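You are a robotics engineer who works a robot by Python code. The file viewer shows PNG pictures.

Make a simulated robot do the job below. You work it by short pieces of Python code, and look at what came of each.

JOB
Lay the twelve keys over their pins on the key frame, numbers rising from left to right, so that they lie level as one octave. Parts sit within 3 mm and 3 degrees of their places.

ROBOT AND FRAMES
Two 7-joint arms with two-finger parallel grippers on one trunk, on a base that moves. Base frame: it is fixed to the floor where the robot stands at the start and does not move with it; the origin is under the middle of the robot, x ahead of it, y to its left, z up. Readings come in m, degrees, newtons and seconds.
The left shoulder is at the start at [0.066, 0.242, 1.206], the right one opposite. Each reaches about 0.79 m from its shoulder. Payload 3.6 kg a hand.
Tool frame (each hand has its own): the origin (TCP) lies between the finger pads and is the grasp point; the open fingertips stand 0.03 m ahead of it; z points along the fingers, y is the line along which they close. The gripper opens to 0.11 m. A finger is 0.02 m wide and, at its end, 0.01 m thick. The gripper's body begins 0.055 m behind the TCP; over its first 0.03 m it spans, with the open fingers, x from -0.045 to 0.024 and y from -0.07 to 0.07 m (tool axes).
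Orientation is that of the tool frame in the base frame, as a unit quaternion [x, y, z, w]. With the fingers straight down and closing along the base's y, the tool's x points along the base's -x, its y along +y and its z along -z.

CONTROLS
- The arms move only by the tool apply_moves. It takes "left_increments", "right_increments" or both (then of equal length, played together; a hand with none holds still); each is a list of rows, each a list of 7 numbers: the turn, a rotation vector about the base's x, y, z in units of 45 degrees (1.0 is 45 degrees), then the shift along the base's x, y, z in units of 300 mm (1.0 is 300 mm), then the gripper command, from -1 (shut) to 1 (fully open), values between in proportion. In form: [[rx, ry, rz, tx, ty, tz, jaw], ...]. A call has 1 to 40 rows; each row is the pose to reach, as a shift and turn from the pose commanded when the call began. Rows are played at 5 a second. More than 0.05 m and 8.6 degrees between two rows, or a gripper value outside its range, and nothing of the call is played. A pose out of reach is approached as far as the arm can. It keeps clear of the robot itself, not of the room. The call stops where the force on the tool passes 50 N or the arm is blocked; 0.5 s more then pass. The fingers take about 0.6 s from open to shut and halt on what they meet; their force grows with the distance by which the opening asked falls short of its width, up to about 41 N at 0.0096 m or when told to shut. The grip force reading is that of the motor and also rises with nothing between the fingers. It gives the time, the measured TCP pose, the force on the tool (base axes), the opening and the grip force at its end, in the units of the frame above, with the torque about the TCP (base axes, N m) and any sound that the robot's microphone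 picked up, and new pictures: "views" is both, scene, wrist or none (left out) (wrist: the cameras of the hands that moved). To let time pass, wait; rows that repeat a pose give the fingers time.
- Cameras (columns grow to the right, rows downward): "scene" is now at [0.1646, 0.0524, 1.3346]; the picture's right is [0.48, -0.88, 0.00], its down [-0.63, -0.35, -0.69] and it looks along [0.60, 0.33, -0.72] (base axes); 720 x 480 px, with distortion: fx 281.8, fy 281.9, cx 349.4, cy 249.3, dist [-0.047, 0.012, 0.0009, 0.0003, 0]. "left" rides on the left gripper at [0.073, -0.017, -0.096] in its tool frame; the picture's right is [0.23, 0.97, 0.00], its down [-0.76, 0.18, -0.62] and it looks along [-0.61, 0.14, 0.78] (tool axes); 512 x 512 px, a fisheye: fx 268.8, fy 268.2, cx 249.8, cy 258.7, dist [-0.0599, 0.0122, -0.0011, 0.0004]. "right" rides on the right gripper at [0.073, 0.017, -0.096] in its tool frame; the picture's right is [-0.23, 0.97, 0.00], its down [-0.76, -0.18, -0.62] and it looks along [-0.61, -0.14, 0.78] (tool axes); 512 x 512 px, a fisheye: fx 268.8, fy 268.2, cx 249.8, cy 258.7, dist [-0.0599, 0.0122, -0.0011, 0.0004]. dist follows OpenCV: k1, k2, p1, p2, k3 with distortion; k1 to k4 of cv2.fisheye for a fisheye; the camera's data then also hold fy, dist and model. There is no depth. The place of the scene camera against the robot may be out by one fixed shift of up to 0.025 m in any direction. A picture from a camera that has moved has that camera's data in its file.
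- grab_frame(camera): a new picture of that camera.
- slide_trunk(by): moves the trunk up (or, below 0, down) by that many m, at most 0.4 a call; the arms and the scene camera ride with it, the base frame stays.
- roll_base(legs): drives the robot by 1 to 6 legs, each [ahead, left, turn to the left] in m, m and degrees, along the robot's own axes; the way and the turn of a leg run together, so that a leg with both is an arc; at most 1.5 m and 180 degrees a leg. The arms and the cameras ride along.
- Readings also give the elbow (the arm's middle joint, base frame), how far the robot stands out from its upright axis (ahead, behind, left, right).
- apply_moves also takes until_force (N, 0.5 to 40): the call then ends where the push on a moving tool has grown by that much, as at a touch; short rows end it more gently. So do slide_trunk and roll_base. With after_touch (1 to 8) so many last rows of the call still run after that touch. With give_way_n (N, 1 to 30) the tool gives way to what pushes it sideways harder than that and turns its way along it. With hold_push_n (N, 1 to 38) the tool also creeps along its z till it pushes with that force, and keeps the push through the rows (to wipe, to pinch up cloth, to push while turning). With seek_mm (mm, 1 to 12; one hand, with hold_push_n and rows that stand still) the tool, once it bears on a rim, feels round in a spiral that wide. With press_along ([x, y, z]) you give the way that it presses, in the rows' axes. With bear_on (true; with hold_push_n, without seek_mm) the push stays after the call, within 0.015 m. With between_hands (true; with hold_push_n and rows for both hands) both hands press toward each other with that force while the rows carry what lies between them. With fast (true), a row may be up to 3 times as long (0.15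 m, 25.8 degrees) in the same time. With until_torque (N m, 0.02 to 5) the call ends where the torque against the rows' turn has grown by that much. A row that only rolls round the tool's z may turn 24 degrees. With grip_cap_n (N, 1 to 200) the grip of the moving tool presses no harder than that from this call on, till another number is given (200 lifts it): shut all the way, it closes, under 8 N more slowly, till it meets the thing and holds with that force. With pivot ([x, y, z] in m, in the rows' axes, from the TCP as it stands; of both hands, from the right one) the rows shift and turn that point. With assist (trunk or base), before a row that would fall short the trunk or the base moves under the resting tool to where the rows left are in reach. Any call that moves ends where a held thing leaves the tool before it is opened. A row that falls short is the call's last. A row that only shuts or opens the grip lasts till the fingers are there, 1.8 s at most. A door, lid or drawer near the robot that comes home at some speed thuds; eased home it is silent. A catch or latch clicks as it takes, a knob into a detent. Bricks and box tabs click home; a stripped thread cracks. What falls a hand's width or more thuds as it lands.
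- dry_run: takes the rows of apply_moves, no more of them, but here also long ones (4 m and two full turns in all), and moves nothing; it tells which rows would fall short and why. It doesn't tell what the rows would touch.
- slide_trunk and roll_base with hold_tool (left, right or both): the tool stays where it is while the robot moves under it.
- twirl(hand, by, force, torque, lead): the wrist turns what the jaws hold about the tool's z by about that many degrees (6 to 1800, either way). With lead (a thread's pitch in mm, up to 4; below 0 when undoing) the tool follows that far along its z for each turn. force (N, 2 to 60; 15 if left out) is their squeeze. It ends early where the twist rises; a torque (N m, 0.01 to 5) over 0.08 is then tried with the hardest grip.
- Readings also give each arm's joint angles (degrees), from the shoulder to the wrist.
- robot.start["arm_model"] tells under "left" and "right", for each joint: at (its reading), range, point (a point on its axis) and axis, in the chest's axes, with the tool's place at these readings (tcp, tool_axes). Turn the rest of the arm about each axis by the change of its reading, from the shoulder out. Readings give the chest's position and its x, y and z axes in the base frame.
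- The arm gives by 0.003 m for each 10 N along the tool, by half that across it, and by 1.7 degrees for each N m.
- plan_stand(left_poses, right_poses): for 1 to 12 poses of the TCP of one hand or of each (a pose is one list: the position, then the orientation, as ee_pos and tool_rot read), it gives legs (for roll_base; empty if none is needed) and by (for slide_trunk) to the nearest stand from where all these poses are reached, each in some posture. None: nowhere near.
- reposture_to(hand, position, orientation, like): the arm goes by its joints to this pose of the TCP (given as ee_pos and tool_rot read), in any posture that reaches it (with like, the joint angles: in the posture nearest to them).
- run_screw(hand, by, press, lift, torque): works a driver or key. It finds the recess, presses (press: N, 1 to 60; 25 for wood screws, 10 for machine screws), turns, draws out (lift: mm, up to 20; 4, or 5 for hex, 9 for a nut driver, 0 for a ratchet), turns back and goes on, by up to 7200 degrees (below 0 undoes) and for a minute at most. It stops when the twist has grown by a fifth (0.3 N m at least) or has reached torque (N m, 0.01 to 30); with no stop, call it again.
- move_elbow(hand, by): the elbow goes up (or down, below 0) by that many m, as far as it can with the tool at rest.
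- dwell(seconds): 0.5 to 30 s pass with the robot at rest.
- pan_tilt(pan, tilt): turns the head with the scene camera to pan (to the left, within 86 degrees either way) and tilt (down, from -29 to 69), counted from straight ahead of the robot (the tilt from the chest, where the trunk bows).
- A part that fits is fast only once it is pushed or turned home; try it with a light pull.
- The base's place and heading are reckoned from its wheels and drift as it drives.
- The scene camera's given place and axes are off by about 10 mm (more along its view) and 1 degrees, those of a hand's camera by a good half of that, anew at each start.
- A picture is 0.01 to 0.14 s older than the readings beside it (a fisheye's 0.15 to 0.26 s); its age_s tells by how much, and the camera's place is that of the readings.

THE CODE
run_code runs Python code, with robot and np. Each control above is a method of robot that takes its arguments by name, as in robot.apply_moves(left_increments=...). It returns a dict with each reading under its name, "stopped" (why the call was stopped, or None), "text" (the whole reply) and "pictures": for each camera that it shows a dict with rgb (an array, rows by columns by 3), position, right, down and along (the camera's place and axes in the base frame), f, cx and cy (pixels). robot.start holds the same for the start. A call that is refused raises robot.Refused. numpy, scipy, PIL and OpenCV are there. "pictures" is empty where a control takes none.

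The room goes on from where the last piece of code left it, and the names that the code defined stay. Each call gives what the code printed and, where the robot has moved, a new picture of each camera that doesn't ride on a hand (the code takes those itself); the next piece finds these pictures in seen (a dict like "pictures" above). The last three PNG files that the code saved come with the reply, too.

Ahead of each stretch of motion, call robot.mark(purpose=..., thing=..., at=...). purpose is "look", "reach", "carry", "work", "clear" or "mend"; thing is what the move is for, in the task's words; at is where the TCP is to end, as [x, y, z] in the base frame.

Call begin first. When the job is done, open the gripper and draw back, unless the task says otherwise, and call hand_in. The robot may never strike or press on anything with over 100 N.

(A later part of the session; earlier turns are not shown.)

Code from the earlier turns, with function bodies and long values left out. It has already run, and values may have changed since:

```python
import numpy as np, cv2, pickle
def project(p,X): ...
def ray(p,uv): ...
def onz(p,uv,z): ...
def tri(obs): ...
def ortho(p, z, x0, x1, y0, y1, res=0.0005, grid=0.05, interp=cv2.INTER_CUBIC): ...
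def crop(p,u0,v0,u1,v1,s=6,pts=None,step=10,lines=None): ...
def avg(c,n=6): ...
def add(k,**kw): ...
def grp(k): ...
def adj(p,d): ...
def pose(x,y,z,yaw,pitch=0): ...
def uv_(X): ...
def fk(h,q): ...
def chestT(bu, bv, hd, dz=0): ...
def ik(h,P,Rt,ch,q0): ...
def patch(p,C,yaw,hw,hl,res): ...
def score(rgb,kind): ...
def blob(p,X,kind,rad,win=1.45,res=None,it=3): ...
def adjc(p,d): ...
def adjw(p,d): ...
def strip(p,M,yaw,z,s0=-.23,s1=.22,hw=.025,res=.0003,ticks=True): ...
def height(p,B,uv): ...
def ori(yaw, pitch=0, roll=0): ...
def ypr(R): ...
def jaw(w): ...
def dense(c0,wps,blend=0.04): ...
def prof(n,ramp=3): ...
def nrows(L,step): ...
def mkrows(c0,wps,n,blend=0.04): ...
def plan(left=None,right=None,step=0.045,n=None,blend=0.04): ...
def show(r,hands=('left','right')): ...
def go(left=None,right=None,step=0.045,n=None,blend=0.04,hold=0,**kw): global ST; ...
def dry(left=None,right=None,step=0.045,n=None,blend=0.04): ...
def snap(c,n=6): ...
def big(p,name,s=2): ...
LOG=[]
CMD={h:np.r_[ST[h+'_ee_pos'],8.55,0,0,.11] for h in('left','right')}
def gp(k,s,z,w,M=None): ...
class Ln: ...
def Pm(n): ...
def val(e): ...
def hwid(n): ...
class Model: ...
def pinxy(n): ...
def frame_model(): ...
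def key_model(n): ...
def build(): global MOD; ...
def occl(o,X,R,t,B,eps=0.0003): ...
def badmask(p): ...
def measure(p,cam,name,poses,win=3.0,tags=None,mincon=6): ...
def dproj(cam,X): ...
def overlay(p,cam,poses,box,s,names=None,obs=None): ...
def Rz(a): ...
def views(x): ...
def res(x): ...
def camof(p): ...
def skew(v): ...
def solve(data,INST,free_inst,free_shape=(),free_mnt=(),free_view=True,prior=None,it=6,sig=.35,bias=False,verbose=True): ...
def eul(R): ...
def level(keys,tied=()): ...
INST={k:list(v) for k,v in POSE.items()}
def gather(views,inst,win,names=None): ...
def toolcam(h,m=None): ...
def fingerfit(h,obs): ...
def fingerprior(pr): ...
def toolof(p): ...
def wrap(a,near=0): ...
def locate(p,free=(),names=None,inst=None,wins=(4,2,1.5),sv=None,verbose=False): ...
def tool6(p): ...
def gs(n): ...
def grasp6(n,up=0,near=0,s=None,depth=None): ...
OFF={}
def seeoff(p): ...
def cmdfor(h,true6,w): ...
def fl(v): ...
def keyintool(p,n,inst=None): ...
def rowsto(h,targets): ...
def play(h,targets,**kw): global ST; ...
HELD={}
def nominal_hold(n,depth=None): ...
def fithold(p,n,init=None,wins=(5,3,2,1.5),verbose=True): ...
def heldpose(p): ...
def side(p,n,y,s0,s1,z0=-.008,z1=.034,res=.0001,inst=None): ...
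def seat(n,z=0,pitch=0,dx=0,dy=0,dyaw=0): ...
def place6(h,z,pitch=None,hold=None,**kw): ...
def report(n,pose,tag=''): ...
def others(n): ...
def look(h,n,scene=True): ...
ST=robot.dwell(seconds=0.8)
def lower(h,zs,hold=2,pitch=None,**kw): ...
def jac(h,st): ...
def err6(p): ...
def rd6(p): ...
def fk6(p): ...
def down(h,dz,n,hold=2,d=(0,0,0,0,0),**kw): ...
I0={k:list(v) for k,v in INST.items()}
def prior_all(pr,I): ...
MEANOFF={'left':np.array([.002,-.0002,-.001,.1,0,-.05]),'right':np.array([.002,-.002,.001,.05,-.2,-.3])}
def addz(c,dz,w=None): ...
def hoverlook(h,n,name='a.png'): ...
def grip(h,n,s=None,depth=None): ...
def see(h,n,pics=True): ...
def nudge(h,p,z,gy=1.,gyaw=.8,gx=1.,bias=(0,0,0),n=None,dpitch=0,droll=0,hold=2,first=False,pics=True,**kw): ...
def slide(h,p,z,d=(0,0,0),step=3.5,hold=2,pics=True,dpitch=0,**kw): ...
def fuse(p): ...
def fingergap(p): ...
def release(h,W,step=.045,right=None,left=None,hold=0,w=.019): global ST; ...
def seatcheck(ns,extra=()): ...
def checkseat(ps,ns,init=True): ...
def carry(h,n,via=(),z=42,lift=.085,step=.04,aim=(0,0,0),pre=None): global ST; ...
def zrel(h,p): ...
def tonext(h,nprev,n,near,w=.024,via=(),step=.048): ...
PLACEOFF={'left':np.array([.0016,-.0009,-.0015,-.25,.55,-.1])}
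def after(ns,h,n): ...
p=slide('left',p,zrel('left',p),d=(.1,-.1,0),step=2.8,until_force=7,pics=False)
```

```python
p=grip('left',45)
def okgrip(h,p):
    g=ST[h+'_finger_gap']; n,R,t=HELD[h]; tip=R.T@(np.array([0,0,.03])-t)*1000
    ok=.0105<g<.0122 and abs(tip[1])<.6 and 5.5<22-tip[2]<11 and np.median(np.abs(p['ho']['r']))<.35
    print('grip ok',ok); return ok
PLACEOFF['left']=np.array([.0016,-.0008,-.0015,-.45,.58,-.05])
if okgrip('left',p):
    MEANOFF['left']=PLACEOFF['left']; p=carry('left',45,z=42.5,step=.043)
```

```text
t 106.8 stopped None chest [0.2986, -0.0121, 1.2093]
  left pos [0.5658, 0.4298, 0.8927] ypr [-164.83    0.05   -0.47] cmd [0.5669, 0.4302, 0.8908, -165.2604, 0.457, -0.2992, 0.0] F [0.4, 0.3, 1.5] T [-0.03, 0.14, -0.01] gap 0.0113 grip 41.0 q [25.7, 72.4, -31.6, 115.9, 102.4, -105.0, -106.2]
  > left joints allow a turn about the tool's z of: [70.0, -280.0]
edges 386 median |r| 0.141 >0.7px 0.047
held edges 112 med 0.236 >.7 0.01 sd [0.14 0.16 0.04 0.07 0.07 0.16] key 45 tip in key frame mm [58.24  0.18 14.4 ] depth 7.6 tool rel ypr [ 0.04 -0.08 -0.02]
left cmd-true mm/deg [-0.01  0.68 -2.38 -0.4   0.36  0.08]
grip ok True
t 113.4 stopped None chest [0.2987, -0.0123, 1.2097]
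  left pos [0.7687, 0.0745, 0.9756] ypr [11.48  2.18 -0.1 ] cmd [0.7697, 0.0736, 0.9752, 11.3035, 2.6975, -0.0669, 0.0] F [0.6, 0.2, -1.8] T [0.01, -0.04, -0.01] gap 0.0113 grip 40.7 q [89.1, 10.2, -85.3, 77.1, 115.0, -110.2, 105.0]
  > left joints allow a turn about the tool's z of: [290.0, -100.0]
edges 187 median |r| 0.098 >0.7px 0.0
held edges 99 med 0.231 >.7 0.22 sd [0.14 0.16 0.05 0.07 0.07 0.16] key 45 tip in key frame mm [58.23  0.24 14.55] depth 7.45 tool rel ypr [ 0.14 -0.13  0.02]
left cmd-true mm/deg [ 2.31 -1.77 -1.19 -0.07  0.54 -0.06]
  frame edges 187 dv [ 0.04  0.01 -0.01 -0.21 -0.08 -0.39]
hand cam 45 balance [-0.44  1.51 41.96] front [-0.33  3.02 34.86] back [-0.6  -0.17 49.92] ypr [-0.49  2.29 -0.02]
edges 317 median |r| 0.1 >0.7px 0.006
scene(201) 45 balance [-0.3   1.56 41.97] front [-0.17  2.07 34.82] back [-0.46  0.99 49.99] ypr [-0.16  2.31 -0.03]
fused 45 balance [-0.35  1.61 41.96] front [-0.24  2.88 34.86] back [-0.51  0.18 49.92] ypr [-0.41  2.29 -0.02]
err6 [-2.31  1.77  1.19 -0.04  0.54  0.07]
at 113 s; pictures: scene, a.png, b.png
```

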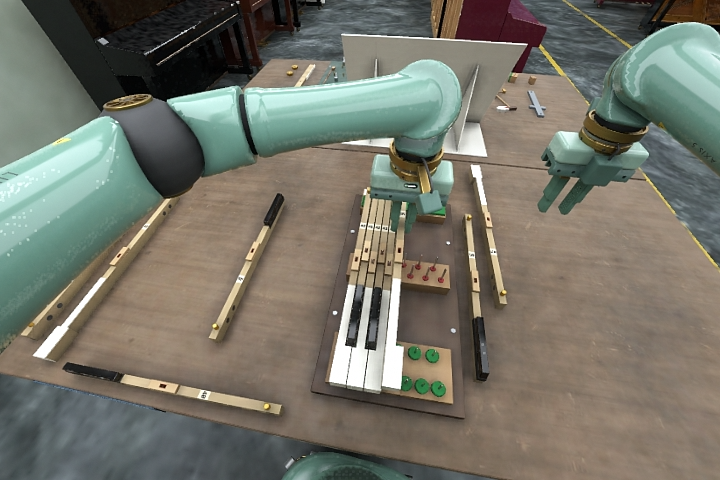

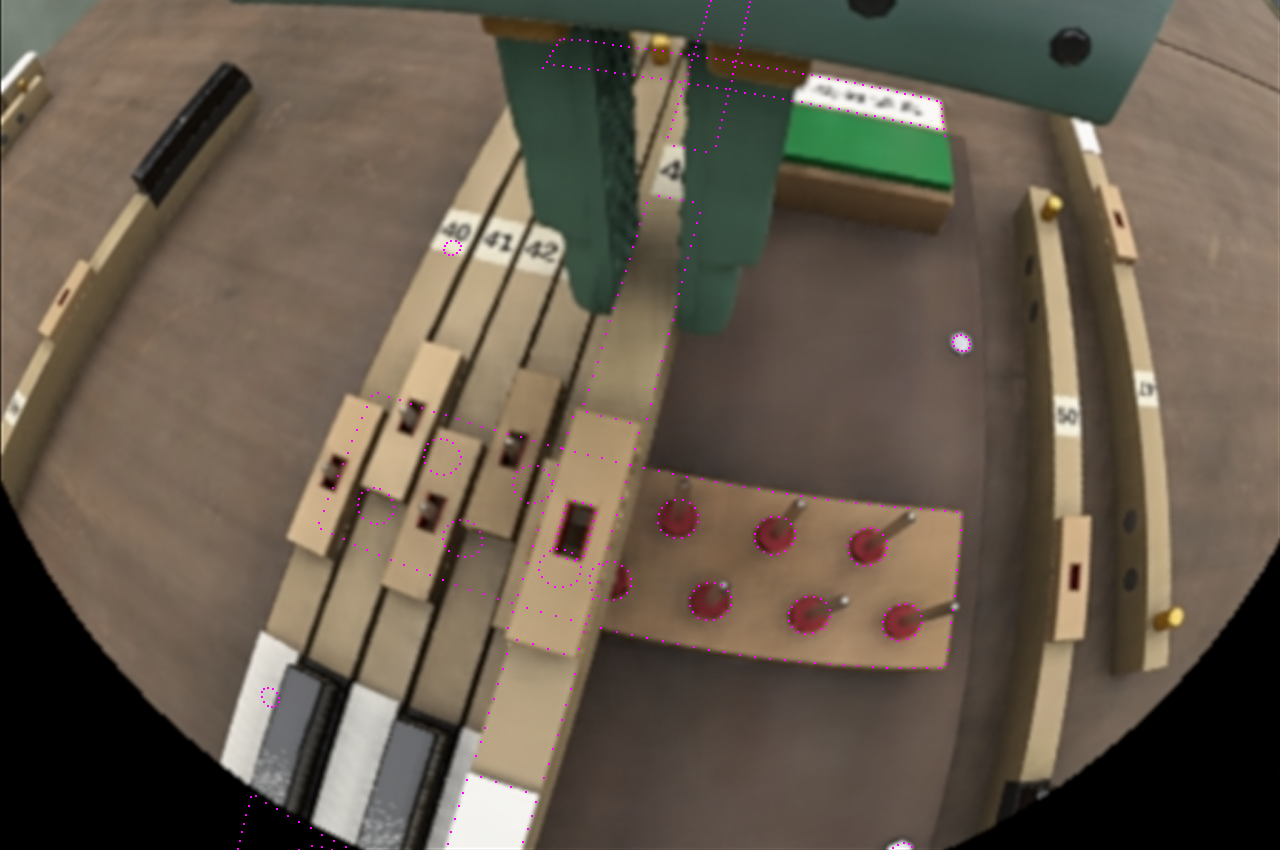

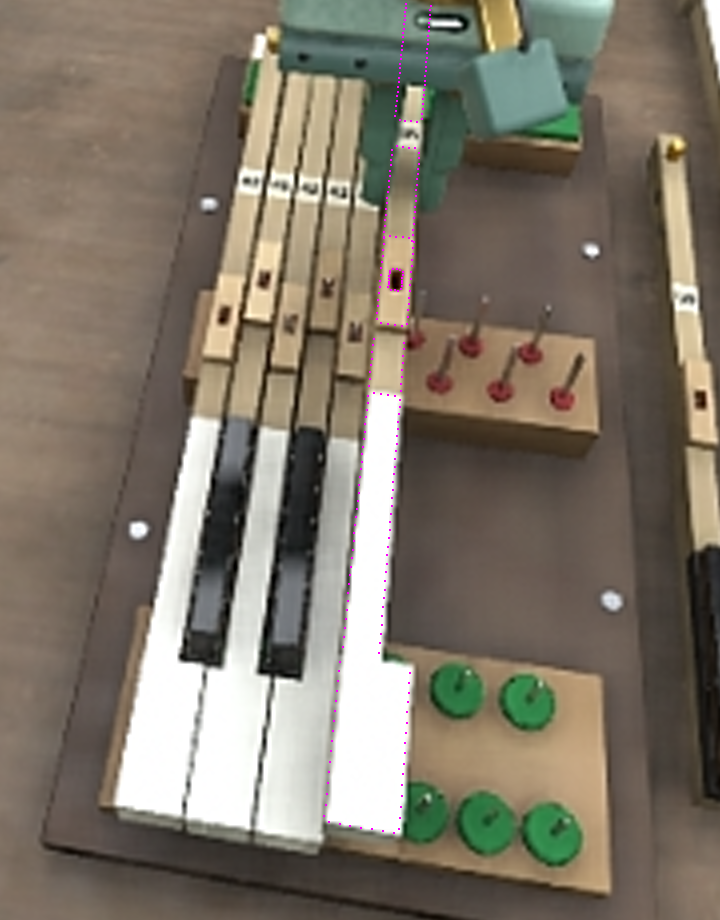

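```python
p=slide('left',p,32.5,d=(.3,-1.0,.2),step=2.6,until_force=5,pics=False)
```

```text
t 115.0 stopped None chest [0.2987, -0.0123, 1.2097]
  left pos [0.7699, 0.0744, 0.9674] ypr [11.95  2.08  0.01] cmd [0.7702, 0.0727, 0.9658, 11.5035, 2.6975, -0.0669, 0.0] F [0.9, -0.2, -1.1] T [0.01, 0.01, -0.02] gap 0.0113 grip 41.1 q [88.2, 9.7, -85.6, 76.2, 113.7, -109.2, 104.5]
  > left joints allow a turn about the tool's z of: [290.0, -100.0]
force in frame [ 0.8 -0.4 -1.1] torque [ 0.01  0.01 -0.02]
edges 163 median |r| 0.081 >0.7px 0.0
held edges 107 med 0.185 >.7 0.19 sd [0.14 0.16 0.05 0.07 0.07 0.16] key 45 tip in key frame mm [58.21  0.22 14.56] depth 7.44 tool rel ypr [ 0.13 -0.14  0.01]
left cmd-true mm/deg [ 1.55 -2.01 -1.5  -0.42  0.59 -0.12]
  frame edges 163 dv [ 0.08  0.01 -0.04 -1.15 -0.2   0.62]
hand cam 45 balance [ 0.64  0.11 32.83] front [ 0.78 -0.13 25.88] back [ 0.49  0.38 40.63] ypr [0.08 2.25 0.05]
edges 310 median |r| 0.098 >0.7px 0.01
scene(200) 45 balance [ 0.83  0.14 32.91] front [ 0.99 -0.7  26.07] back [ 0.68  1.07 40.58] ypr [0.27 2.21 0.04]
fused 45 balance [ 0.74  0.2  32.83] front [ 0.88 -0.12 25.88] back [ 0.58  0.55 40.63] ypr [0.1  2.25 0.05]
err6 [-1.55  2.01  1.5  -0.01  0.6   0.43]
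at 115 s; pictures: scene
```

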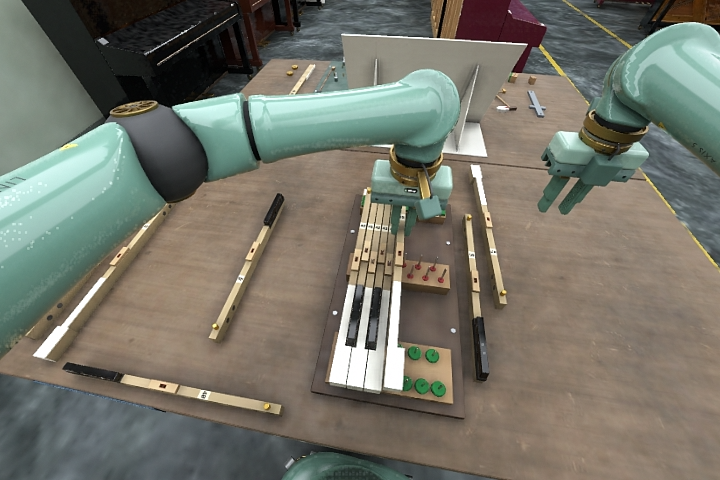

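```python
p=slide('left',p,zrel('left',p),d=(-.35,-.15,-.05),step=3.5,until_force=6,pics=False); fingergap(p)
```

```text
fingertip above seated tops 27.2
t 117.2 stopped None chest [0.299, -0.0121, 1.2097]
  left pos [0.7686, 0.0728, 0.9428] ypr [11.83  2.3  -0.01] cmd [0.7699, 0.0725, 0.9414, 11.4535, 2.6975, -0.0669, 0.0] F [2.0, 1.0, 0.1] T [0.01, -0.05, -0.11] gap 0.0113 grip 41.0 q [85.5, 9.5, -86.1, 75.7, 110.0, -106.8, 103.2]
  > left joints allow a turn about the tool's z of: [280.0, -70.0]
force in frame [2.2 0.6 0.1] torque [-0.   -0.05 -0.11]
edges 139 median |r| 0.087 >0.7px 0.007
held edges 108 med 0.158 >.7 0.07 sd [0.14 0.17 0.04 0.07 0.07 0.16] key 45 tip in key frame mm [58.22  0.18 14.59] depth 7.41 tool rel ypr [ 0.16 -0.14 -0.01]
left cmd-true mm/deg [ 2.21 -1.33 -2.1  -0.33  0.42 -0.19]
  frame edges 139 dv [ 0.06  0.05  0.04 -0.84 -0.31  0.08]
hand cam 45 balance [-0.37 -0.3   8.84] front [-0.22 -0.01  1.34] back [-0.55 -0.62 17.24] ypr [-0.09  2.42  0.14]
edges 322 median |r| 0.098 >0.7px 0.009
scene(203) 45 balance [-0.32 -0.23  8.84] front [-0.14 -0.86  1.29] back [-0.5   0.47 17.3 ] ypr [0.2  2.44 0.13]
fused 45 balance [-0.3  -0.2   8.84] front [-0.14 -0.11  1.34] back [-0.48 -0.31 17.24] ypr [-0.03  2.42  0.14]
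err6 [-2.21  1.33  2.1   0.1   0.45  0.34]
fingertip above seated tops 3.37
at 117 s; pictures: scene
```

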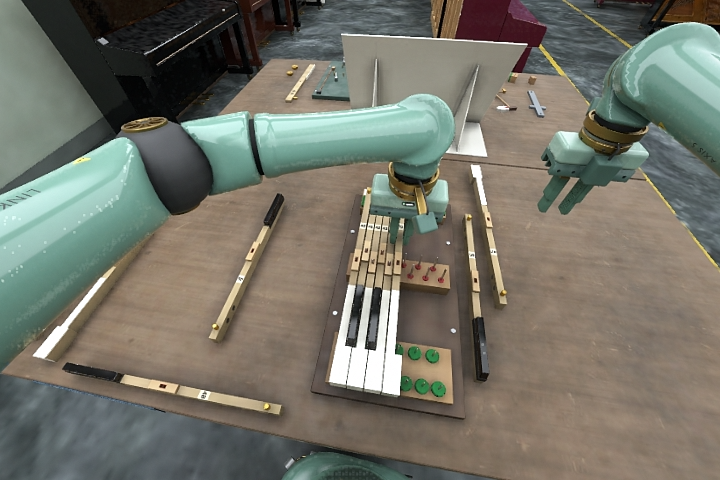

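```python
DEPTH=.008
MEANOFF['left']=np.array([.0004,.0007,-.002,-.25,.45,-.2])
if tonext('left',45,46,-170,w=.026): pl=after([44,45],'left',46)
```

```text
t 123.4 stopped None chest [0.2988, -0.0121, 1.2088]
  left pos [0.6359, 0.3349, 0.9145] ypr [-169.09    0.13    0.1 ] cmd [0.6375, 0.3327, 0.9127, -169.411, 0.45, -0.2, 0.026] F [-0.4, 0.1, 0.3] T [0.0, 0.02, 0.0] gap 0.0254 grip 0.1 q [42.4, 49.4, -38.1, 112.3, 110.7, -133.8, -84.8]
  > left joints allow a turn about the tool's z of: [100.0, -260.0]
edges 370 median |r| 0.101 >0.7px 0.008
seated 44 balance [0.15 0.36 0.57] front [0.15 0.29 0.06] back [0.15 0.45 1.16] ypr [0.02 0.17 0.09]
seated 45 balance [ 0.3  -0.35  0.45] front [ 0.29 -0.19  0.06] back [ 0.3  -0.52  0.89] ypr [-0.05  0.13  0.11]
edges 409 median |r| 0.189 >0.7px 0.193
left cmd-true mm/deg [ 0.52 -0.99 -1.67 -0.15  0.29 -0.02]
key 46 [0.6732 0.3377 0.8486] [-169.36   -0.     -0.  ] edges 154 med 0.1 >.7 0.0
key 46 tip in key frame mm [36.36 -2.89 35.75] depth -13.75 tool rel ypr [ 0.09  0.16 -0.18]
at 123 s; pictures: scene, b.png, a.png
```

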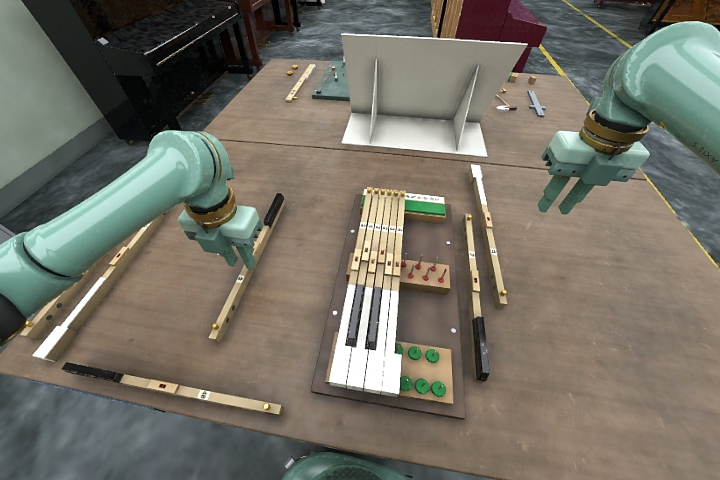

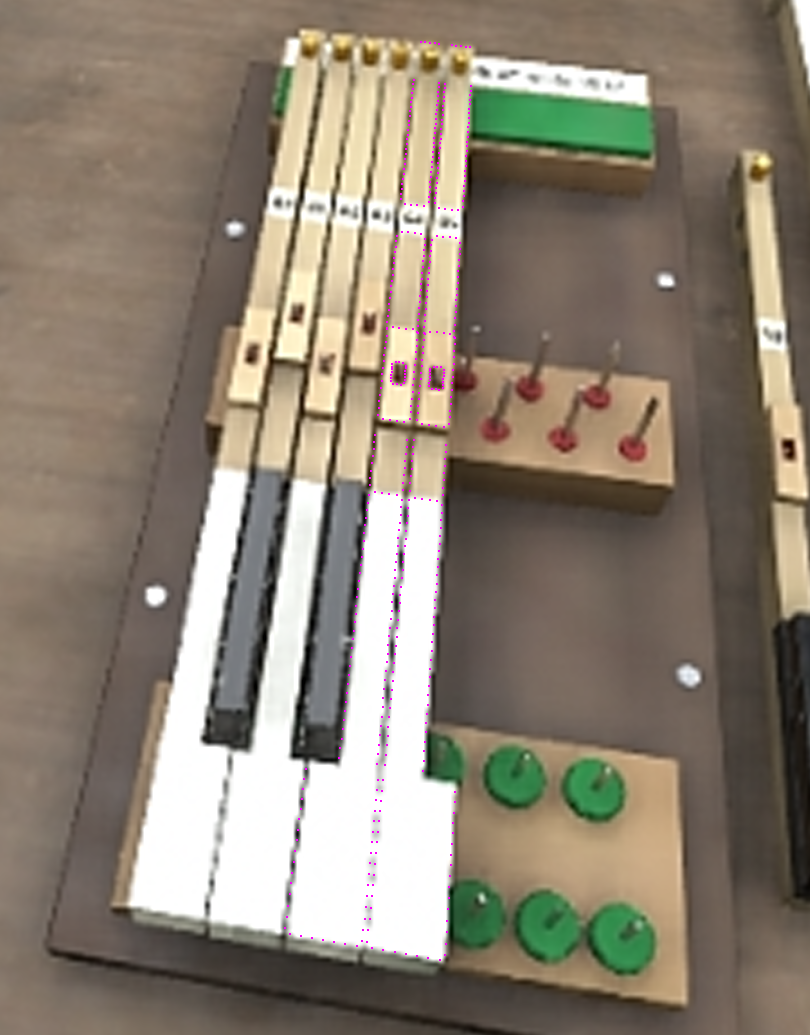

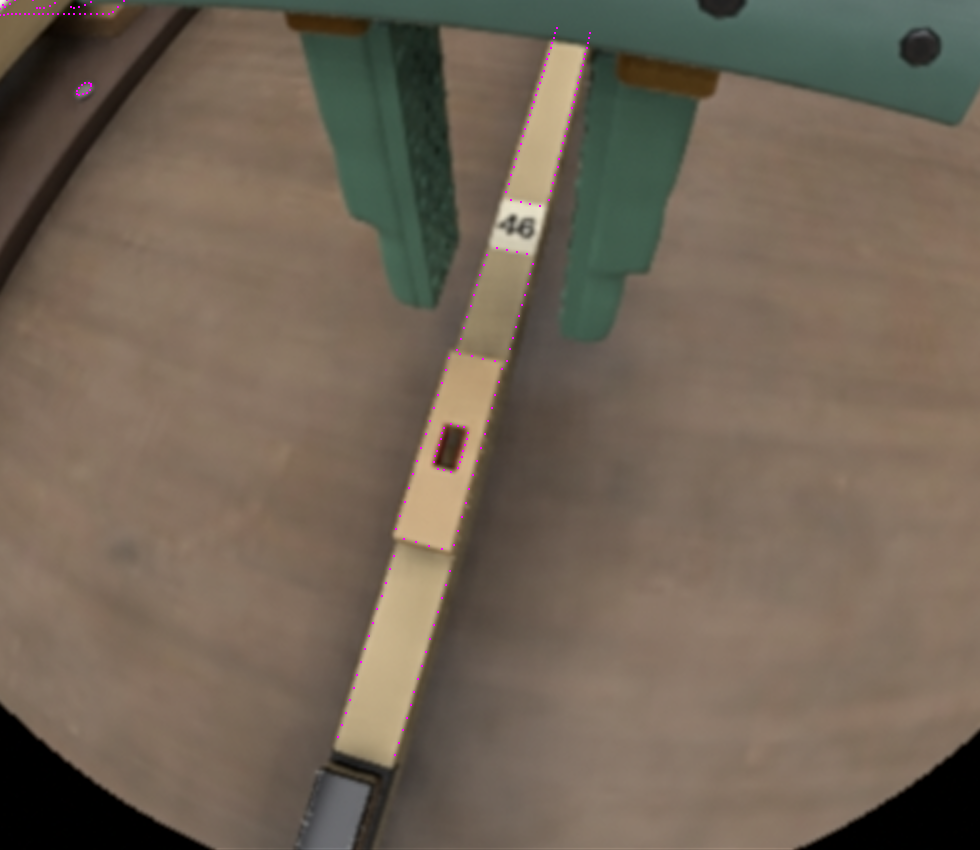

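```python
p=grip('left',46)
PLACEOFF['left']=np.array([.0018,-.0013,-.0015,-.35,.55,-.08])
if okgrip('left',p):
    MEANOFF['left']=PLACEOFF['left']; p=carry('left',46,z=42,step=.043)
```

```text
t 125.1 stopped None chest [0.2986, -0.0122, 1.2095]
  left pos [0.6369, 0.33, 0.8907] ypr [-169.09   -0.13   -0.1 ] cmd [0.6383, 0.33, 0.8909, -169.5036, 0.2881, -0.02, 0.0] F [-0.3, -0.5, -0.8] T [0.02, -0.19, -0.05] gap 0.0113 grip 40.8 q [38.0, 46.3, -35.8, 111.0, 104.7, -132.7, -87.6]
  > left joints allow a turn about the tool's z of: [90.0, -260.0]
edges 170 median |r| 0.368 >0.7px 0.312
held edges 98 med 0.175 >.7 0.0 sd [0.15 0.24 0.05 0.17 0.1  0.28] key 46 tip in key frame mm [35.41  0.04 13.07] depth 8.93 tool rel ypr [ 0.11 -0.34  0.03]
left cmd-true mm/deg [ 0.33  1.92 -0.76 -0.25  0.57  0.26]
grip ok True
t 131.8 stopped None chest [0.2987, -0.0123, 1.2097]
  left pos [0.7717, 0.0578, 0.9733] ypr [11.71  1.62  0.06] cmd [0.772, 0.0597, 0.9725, 11.4779, 2.4147, -0.0519, 0.0] F [-0.1, 0.3, -0.4] T [-0.01, -0.02, -0.01] gap 0.0113 grip 41.1 q [91.1, 7.1, -88.6, 73.6, 116.4, -107.3, 103.8]
  > left joints allow a turn about the tool's z of: [290.0, -100.0]
edges 144 median |r| 0.101 >0.7px 0.007
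held edges 83 med 0.164 >.7 0.06 sd [0.16 0.25 0.07 0.2  0.12 0.3 ] key 46 tip in key frame mm [35.21 -0.06 13.27] depth 8.73 tool rel ypr [ 0.03 -0.8   0.02]
left cmd-true mm/deg [ 1.54  0.4  -1.97 -0.1   0.78 -0.28]
  frame edges 144 dv [ 0.09 -0.04 -0.   -0.46  0.14  0.41]
hand cam 46 balance [ 0.06 -1.36 42.12] front [ 0.2  -0.88 35.6 ] back [-0.1  -1.91 49.65] ypr [-0.18  2.44  0.22]
edges 286 median |r| 0.096 >0.7px 0.017
scene(83) 46 balance [ 0.25 -1.26 42.12] front [ 0.39 -1.26 35.63] back [ 0.1  -1.26 49.61] ypr [-0.    2.43  0.21]
fused 46 balance [ 0.11 -1.31 42.12] front [ 0.25 -0.86 35.6 ] back [-0.05 -1.83 49.65] ypr [-0.17  2.44  0.22]
err6 [-1.54 -0.4   1.97  0.12  0.82  0.11]
at 132 s; pictures: scene, a.png, b.png
```

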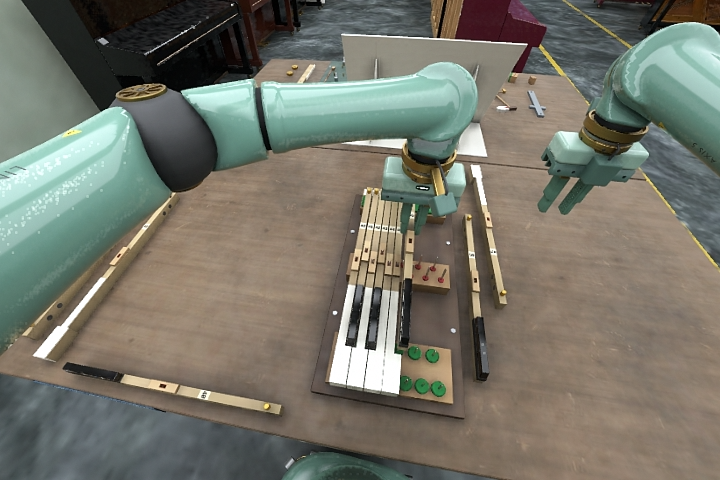

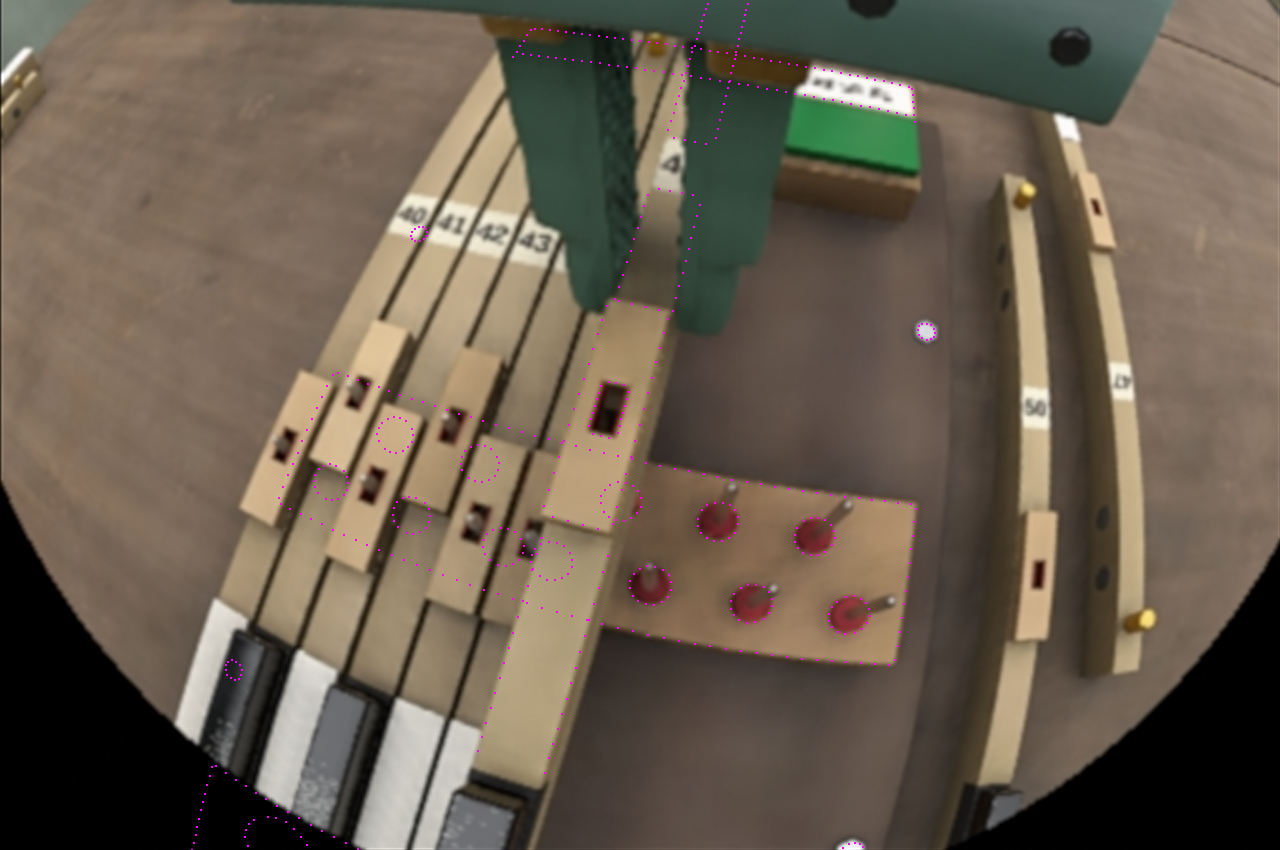

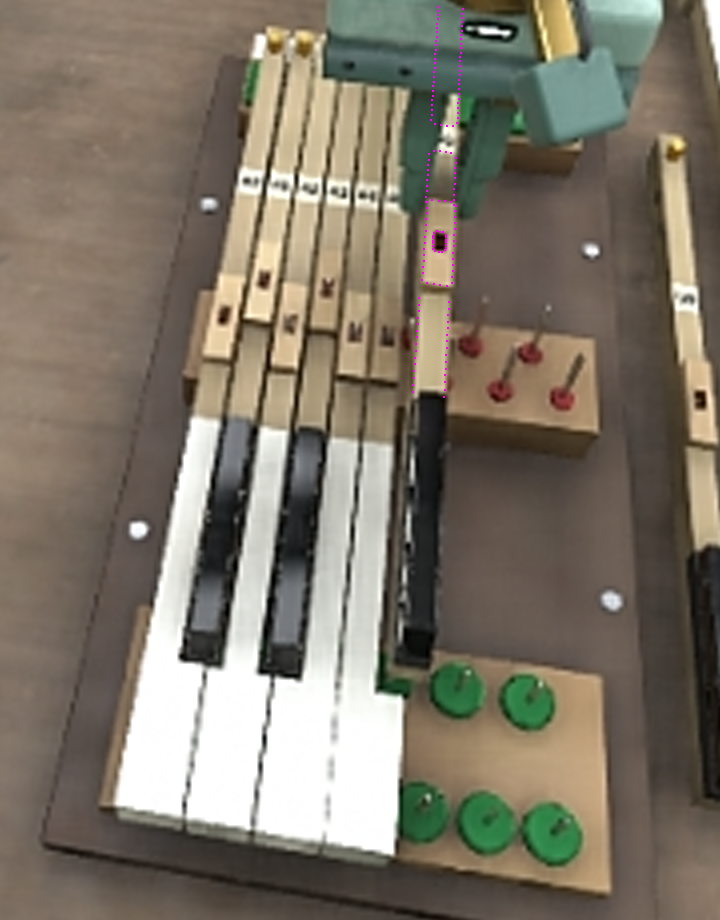

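```python
p=slide('left',p,31.5,d=(0,.65,-.08),step=2.7,until_force=5,pics=False)
```

```text
t 133.4 stopped None chest [0.2987, -0.0123, 1.2097]
  left pos [0.7704, 0.06, 0.9639] ypr [11.71  1.73  0.05] cmd [0.7718, 0.0603, 0.9619, 11.3979, 2.4147, -0.0519, 0.0] F [-0.2, -0.2, -0.6] T [0.01, 0.01, -0.04] gap 0.0113 grip 40.6 q [89.9, 7.2, -88.8, 73.5, 114.9, -106.3, 103.1]
  > left joints allow a turn about the tool's z of: [290.0, -100.0]
force in frame [-0.2 -0.2 -0.6] torque [ 0.01  0.01 -0.04]
edges 139 median |r| 0.1 >0.7px 0.0
held edges 92 med 0.204 >.7 0.05 sd [0.15 0.24 0.06 0.19 0.11 0.3 ] key 46 tip in key frame mm [35.22 -0.01 13.31] depth 8.69 tool rel ypr [ 0.05 -0.74  0.02]
left cmd-true mm/deg [ 1.26 -0.69 -2.28 -0.17  0.76 -0.29]
  frame edges 139 dv [ 0.05  0.07 -0.01 -0.05  0.26  0.47]
hand cam 46 balance [ 0.55  0.28 31.8 ] front [ 0.68  0.84 25.39] back [ 0.39 -0.35 39.2 ] ypr [-0.21  2.4   0.23]
edges 294 median |r| 0.1 >0.7px 0.014
scene(84) 46 balance [ 0.22  0.14 31.81] front [ 0.36  0.36 25.43] back [ 0.07 -0.12 39.17] ypr [-0.08  2.38  0.22]
fused 46 balance [ 0.54  0.31 31.8 ] front [ 0.68  0.85 25.39] back [ 0.39 -0.31 39.2 ] ypr [-0.2   2.4   0.23]
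err6 [-1.26  0.69  2.28  0.14  0.8   0.18]
at 133 s; pictures: scene
```

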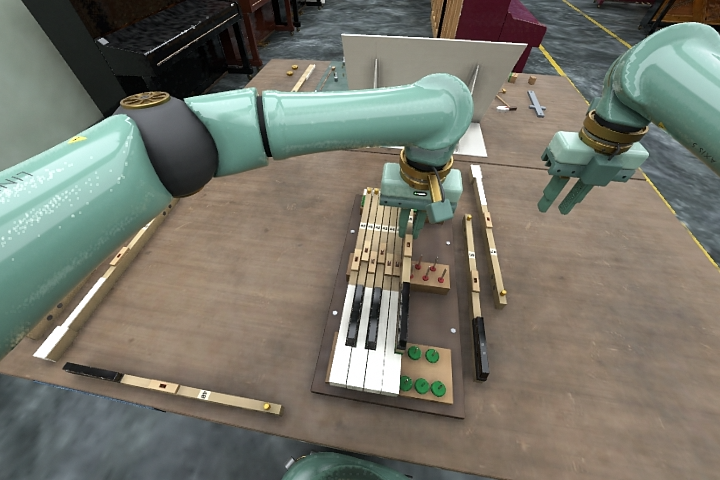

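```python
p=slide('left',p,17,d=(-.25,-.1,.12),step=3.5,until_force=6,pics=False)
eb,ef,_=p['fused']
if not ST['stopped'] and abs(ef[1])<.6:
    p=slide('left',p,zrel('left',p),d=(-.3*eb[0],-.3*eb[1],0),step=2.8,until_force=6,pics=False); fingergap(p)
```

```text
t 135.2 stopped None chest [0.2986, -0.0126, 1.2097]
  left pos [0.7712, 0.0603, 0.9486] ypr [11.71  1.84 -0.07] cmd [0.7716, 0.0602, 0.9471, 11.5179, 2.4147, -0.0519, 0.0] F [-0.8, -3.0, 0.2] T [-0.09, 0.03, 0.05] gap 0.0113 grip 41.2 q [88.3, 7.3, -89.1, 73.2, 112.5, -104.5, 102.3]
  > left joints allow a turn about the tool's z of: [280.0, -100.0]
force in frame [-1.4 -2.8  0.2] torque [-0.08  0.05  0.05]
edges 123 median |r| 0.118 >0.7px 0.024
held edges 93 med 0.213 >.7 0.01 sd [0.15 0.24 0.06 0.19 0.11 0.29] key 46 tip in key frame mm [35.15  0.08 13.46] depth 8.54 tool rel ypr [ 0.11 -0.78  0.05]
left cmd-true mm/deg [ 1.26 -1.23 -1.96 -0.24  0.55 -0.08]
  frame edges 123 dv [ 0.01 -0.05 -0.02 -0.08 -0.4   0.54]
hand cam 46 balance [ 0.66  0.38 16.39] front [0.82 0.58 9.32] back [ 0.47  0.15 24.57] ypr [-0.07  2.65 -0.01]
edges 300 median |r| 0.1 >0.7px 0.033
scene(90) 46 balance [ 0.92  0.39 16.38] front [ 1.09 -0.22  9.31] back [ 0.73  1.09 24.55] ypr [ 0.23  2.64 -0.03]
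fused 46 balance [ 0.71  0.43 16.39] front [0.88 0.56 9.32] back [ 0.52  0.27 24.57] ypr [-0.05  2.65 -0.01]
err6 [-1.26  1.23  1.96 -0.03  0.56  0.24]
fingertip above seated tops 9.04
t 136.6 stopped None chest [0.2985, -0.0123, 1.2097]
  left pos [0.7718, 0.0597, 0.9415] ypr [11.59  1.86  0.16] cmd [0.7714, 0.06, 0.9409, 11.5179, 2.4147, -0.0519, 0.0] F [-0.8, 0.0, -0.7] T [0.01, 0.07, -0.02] gap 0.0113 grip 41.5 q [87.6, 7.0, -89.3, 72.7, 111.7, -104.1, 101.8]
  > left joints allow a turn about the tool's z of: [280.0, -100.0]
force in frame [-0.8  0.2 -0.7] torque [ 0.02  0.07 -0.02]
edges 117 median |r| 0.125 >0.7px 0.009
held edges 94 med 0.188 >.7 0.01 sd [0.15 0.24 0.06 0.19 0.12 0.3 ] key 46 tip in key frame mm [35.03  0.05 13.61] depth 8.39 tool rel ypr [ 0.12 -0.96  0.04]
left cmd-true mm/deg [ 1.07 -1.21 -1.94 -0.18  0.49 -0.24]
  frame edges 117 dv [ 0.03  0.    0.12 -1.04 -1.41 -0.44]
hand cam 46 balance [0.85 0.38 9.85] front [1.05 0.75 2.13] back [ 0.63 -0.05 18.77] ypr [-0.14  2.89  0.15]
edges 303 median |r| 0.106 >0.7px 0.01
scene(92) 46 balance [1.27 0.35 9.83] front [ 1.47 -0.31  2.13] back [ 1.05  1.12 18.73] ypr [0.25 2.88 0.14]
fused 46 balance [0.93 0.42 9.85] front [1.12 0.71 2.13] back [ 0.7   0.09 18.77] ypr [-0.11  2.89  0.15]
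err6 [-1.07  1.21  1.94  0.14  0.53  0.19]
fingertip above seated tops 2.74
at 137 s; pictures: scene
```

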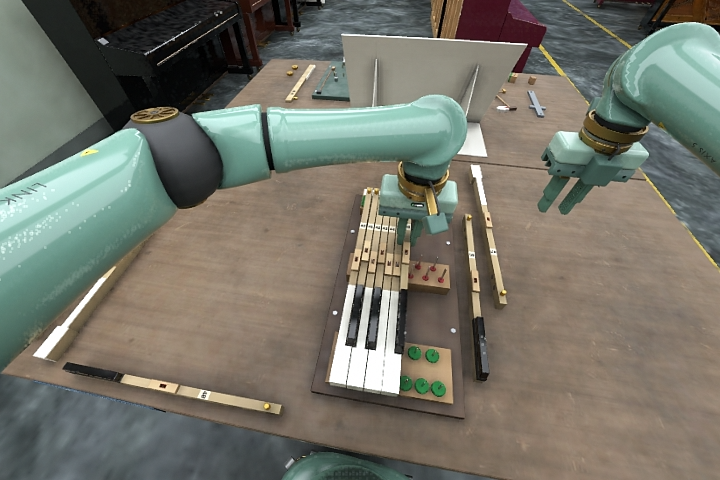

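```python
OFF['left']=np.array([.001,0,-.0015,-.2,.4,-.1])
t=cmdfor('left',grasp6(48,0,near=-70),.026); print(np.round(t,3))
dry(left=[addz(CMD['left'],.05,.021),[.52,.31,.99,-60,0,0,.026]])
dry(left=[addz(CMD['left'],.05,.021),addz(t,.07),t])
Pp=lambda t: list(map(float,t[:3]))+list(map(float,ori(*t[3:6]).as_quat()))
ps_=lambda **kw: print(robot.plan_stand(**kw)['text'])
ps_(left_poses=[Pp(t)]); ps_(left_poses=[Pp(t),Pp(addz(t,.085))])
for s_ in(-.036,-.05):
    t2=cmdfor('left',grasp6(48,0,near=-70,s=s_),.026); dry(left=[addz(CMD['left'],.05,.021),addz(t2,.07),t2])
```

```text
[  0.421   0.29    0.891 -77.749   0.4    -0.1     0.026]
13 rows: every row is in reach
16 rows: left hand would fall short: row 11, 12, 13, 14, 15, 16 (row 11: joint 4 at its end (1 is at the shoulder); short by 0.039 m and 8.0 degrees; the last pose is in reach with the trunk moved by 0.1 m; with assist the robot looks for a place from which the rows are in reach)
legs: []
by: 0.1
legs: []
by: 0.2
16 rows: left hand would fall short: row 10, 11, 12, 13, 14, 15, 16 (row 10: joint 4 at its end (1 is at the shoulder); short by 0.012 m and 2.0 degrees; the last pose is in reach with the trunk moved by 0.05 m; with assist the robot looks for a place from which the rows are in reach)
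17 rows: left hand would fall short: row 11, 12, 13, 14, 15, 16, 17 (row 11: joint 4 at its end (1 is at the shoulder); short by 0.028 m and 5.0 degrees; the last pose is in reach with the trunk moved by 0.05 m; with assist the robot looks for a place from which the rows are in reach)
at 137 s; pictures: scene
```

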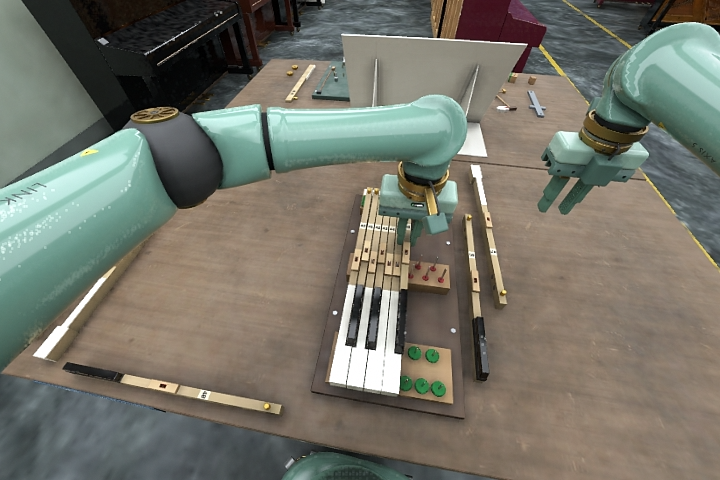

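```python
def release2(h,W,h2,W2,step=.045,hold=2,w=.019):
    global ST
    c0=CMD[h].copy(); c1=c0.copy(); c1[6]=w
    first={h+'_increments':rowsto(h,[c1]),h2+'_increments':rowsto(h2,[CMD[h2]])}; CMD[h]=c1
    rows,WW=plan(**{h:W,h2:W2},step=step); rows={k:first[k]+v+[v[-1]]*hold for k,v in rows.items()}
    d=robot.dry_run(**rows)
    if 'every row is in reach' not in d['text']: CMD[h]=c0; print(d['text']); return False
    r=robot.apply_moves(**rows); ST=r; CMD[h]=np.array(W[-1],float); CMD[h2]=np.array(W2[-1],float); HELD.pop(h,None)
    LOG.append((WW,{}, {k:v for k,v in r.items() if k!='pictures'})); show(r); return True
DEPTH=.008
OFF['right']=np.array([.002,-.001,0,.1,.2,0])
tr=cmdfor('right',grasp6(47,.022,near=190),.024); wait=[.52,.31,.96,-60,0,0,.026]
robot.mark(purpose='clear',thing='key 46 (left hand), on to key 47 (right hand)',at=fl(wait))
if release2('left',[addz(CMD['left'],.05,.021),[.62,.22,.99,-30,0,0,.024],wait],'right',[addz(tr,.035),tr]):
    pr_=after([45,46],'right',47)
```

```text
t 140.2 stopped None chest [0.2979, -0.0116, 1.2082]
  left pos [0.5185, 0.3083, 0.9609] ypr [-59.75  -0.57   0.07] cmd [0.52, 0.31, 0.96, -60.0, 0.0, 0.0, 0.026] F [-1.0, -0.5, -0.3] T [0.01, -0.04, -0.01] gap 0.0256 grip 0.0 q [72.7, 74.4, -76.6, 141.4, 112.1, -108.1, 32.8]
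  right pos [0.8697, -0.1003, 0.9157] ypr [-167.48    0.48    0.18] cmd [0.8713, -0.0999, 0.9147, 192.5901, 0.2, 0.0, 0.024] F [-0.6, 0.1, -0.7] T [-0.02, -0.01, 0.03] gap 0.0246 grip 0.0 q [74.8, 19.3, -64.7, 60.8, 101.6, -115.7, -109.6]
  > left joints allow a turn about the tool's z of: [210.0, -140.0]
  > right joints allow a turn about the tool's z of: [290.0, -60.0]
edges 339 median |r| 0.108 >0.7px 0.009
seated 45 balance [ 0.25 -0.73  0.54] front [ 0.25 -0.5   0.1 ] back [ 0.25 -0.98  1.02] ypr [-0.07  0.14  0.07]
seated 46 balance [0.15 0.02 1.22] front [0.15 0.32 1.43] back [ 0.15 -0.32  0.99] ypr [-0.11 -0.08  0.05]
edges 666 median |r| 0.362 >0.7px 0.189
right cmd-true mm/deg [ 0.58 -1.25 -1.09  0.08 -0.59 -0.33]
key 47 [ 0.9261 -0.0862  0.8484] [-167.61   -0.      0.  ] edges 166 med 0.17 >.7 0.05
key 47 tip in key frame mm [57.13  0.44 37.34] depth -15.34 tool rel ypr [0.12 0.79 0.33]
at 140 s; pictures: scene, b.png, a.png
```

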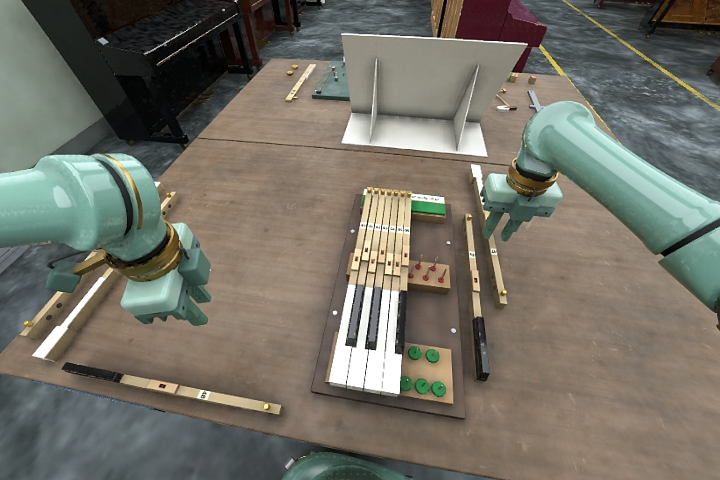

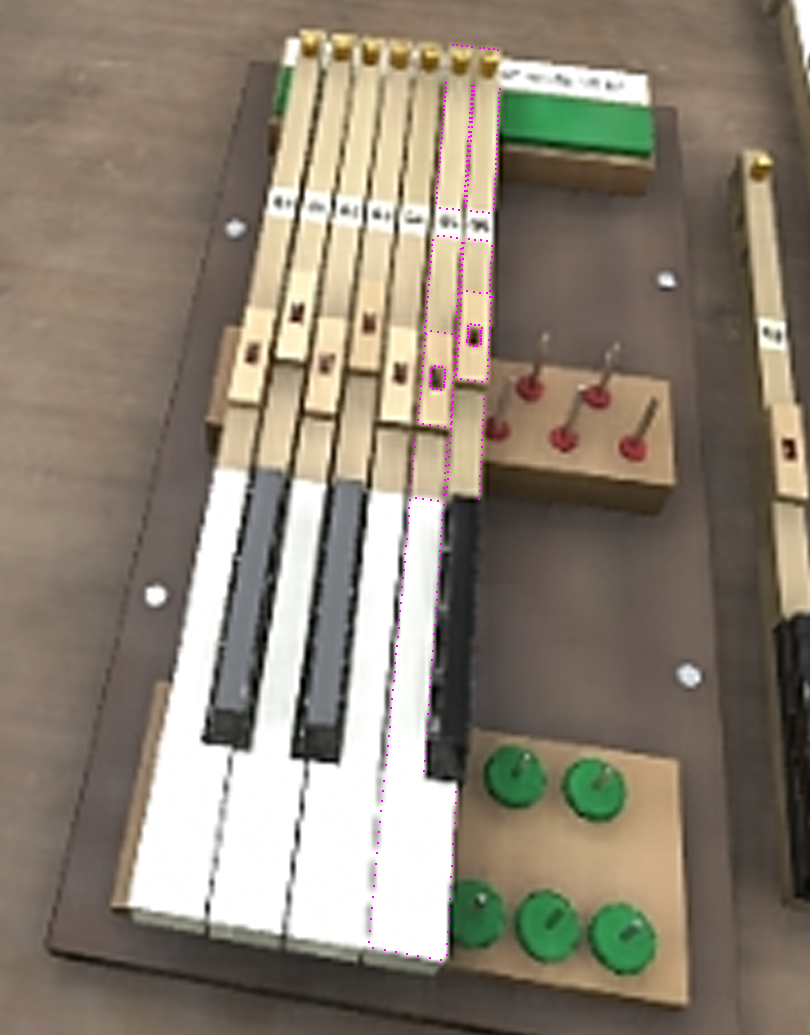

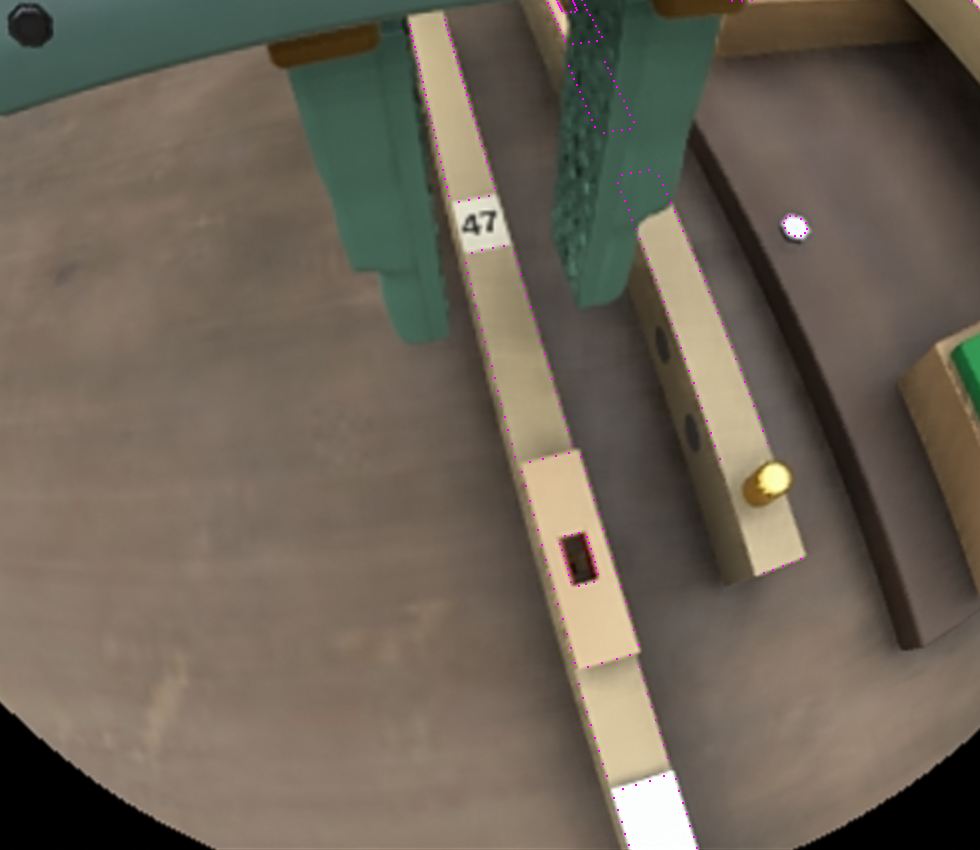

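```python
PLACED=set(range(40,47))
def others(n): return [k for k in INST if k!=n and k not in PLACED]
def hoverlook(h,n,name='a.png',p=None):
    p=p or snap(h); p['dv']=np.zeros(6); locate(p,[n],names=others(n)+[n],wins=(5,4,2,1.5)); seeoff(p)
    o=[o for _,k,o in p['data'] if k==n][0]; print('key',n,INST[n][1].round(4),eul(INST[n][0]).round(2),'edges',len(o['i']),'med',np.median(np.abs(o['r'])).round(2),'>.7',np.mean(np.abs(o['r'])>.7).round(2)); keyintool(p,n)
    overlay(p,camof(p),INST,(60,0,452,340),2.5).rotate(180).save(name); return p
INST[47]=list(I0[47]); pr_=hoverlook('right',47,p=pr_)
p=grip('right',47)
PLACEOFF['right']=np.array([.0022,-.0012,-.001,.2,-.05,-.3])
if okgrip('right',p):
    MEANOFF['right']=PLACEOFF['right']; CMD['right'][3]=wrap(CMD['right'][3],190); p=carry('right',47,z=42.5,step=.043,lift=.09)
```

```text
edges 339 median |r| 0.192 >0.7px 0.032
right cmd-true mm/deg [ 0.73 -0.56 -2.24  0.03 -0.26 -0.22]
key 47 [ 0.926  -0.0866  0.8489] [-167.52    0.      0.  ] edges 166 med 0.19 >.7 0.04
key 47 tip in key frame mm [57.08  0.57 37.99] depth -15.99 tool rel ypr [0.08 0.46 0.22]
t 141.7 stopped None chest [0.2978, -0.0115, 1.2082]
  right pos [0.8689, -0.1011, 0.8935] ypr [-167.48    0.01    0.11] cmd [0.8701, -0.0997, 0.8907, 192.5131, -0.2557, -0.2213, 0.0] F [0.1, 0.9, 1.1] T [0.04, -0.23, 0.01] gap 0.0109 grip 41.0 q [72.5, 18.8, -64.7, 59.9, 97.9, -111.9, -112.2]
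  > right joints allow a turn about the tool's z of: [290.0, -60.0]
edges 135 median |r| 0.216 >0.7px 0.081
held edges 107 med 0.22 >.7 0.02 sd [0.14 0.13 0.04 0.06 0.06 0.14] key 47 tip in key frame mm [58.53  0.11 13.87] depth 8.13 tool rel ypr [ 0.12 -0.14 -0.  ]
right cmd-true mm/deg [ 1.28 -1.41 -1.81  0.01 -0.12 -0.34]
grip ok True
t 148.4 stopped None chest [0.298, -0.0115, 1.208]
  right pos [0.7748, 0.047, 0.9757] ypr [12.29  2.28 -0.25] cmd [0.7761, 0.0469, 0.9752, 12.0328, 2.0076, -0.3053, 0.0] F [-0.6, 0.5, -1.0] T [0.02, -0.01, 0.03] gap 0.0109 grip 40.7 q [99.5, 8.9, -100.4, 75.7, 121.4, -95.9, 92.0]
  > right joints allow a turn about the tool's z of: [110.0, -280.0]
edges 102 median |r| 0.099 >0.7px 0.0
held edges 104 med 0.231 >.7 0.0 sd [0.14 0.13 0.04 0.06 0.07 0.14] key 47 tip in key frame mm [58.52  0.06 13.89] depth 8.11 tool rel ypr [-0.1  -0.16  0.01]
right cmd-true mm/deg [ 0.92 -1.47 -1.66 -0.19 -0.22  0.1 ]
  frame edges 102 dv [ 0.01 -0.11  0.03 -0.96  1.45  0.45]
hand cam 47 balance [ 1.47 -0.88 42.95] front [ 1.65 -2.79 35.56] back [ 1.28  1.26 51.25] ypr [ 0.62  2.39 -0.42]
edges 226 median |r| 0.112 >0.7px 0.009
scene(194) 47 balance [ 1.68 -1.   42.91] front [ 1.87 -3.11 35.52] back [ 1.49  1.38 51.21] ypr [ 0.68  2.39 -0.42]
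fused 47 balance [ 1.57 -0.82 42.95] front [ 1.75 -2.68 35.56] back [ 1.39  1.26 51.25] ypr [ 0.6   2.39 -0.42]
err6 [-0.92  1.47  1.66 -0.06 -0.24  0.19]
at 148 s; pictures: scene, a.png, b.png
```

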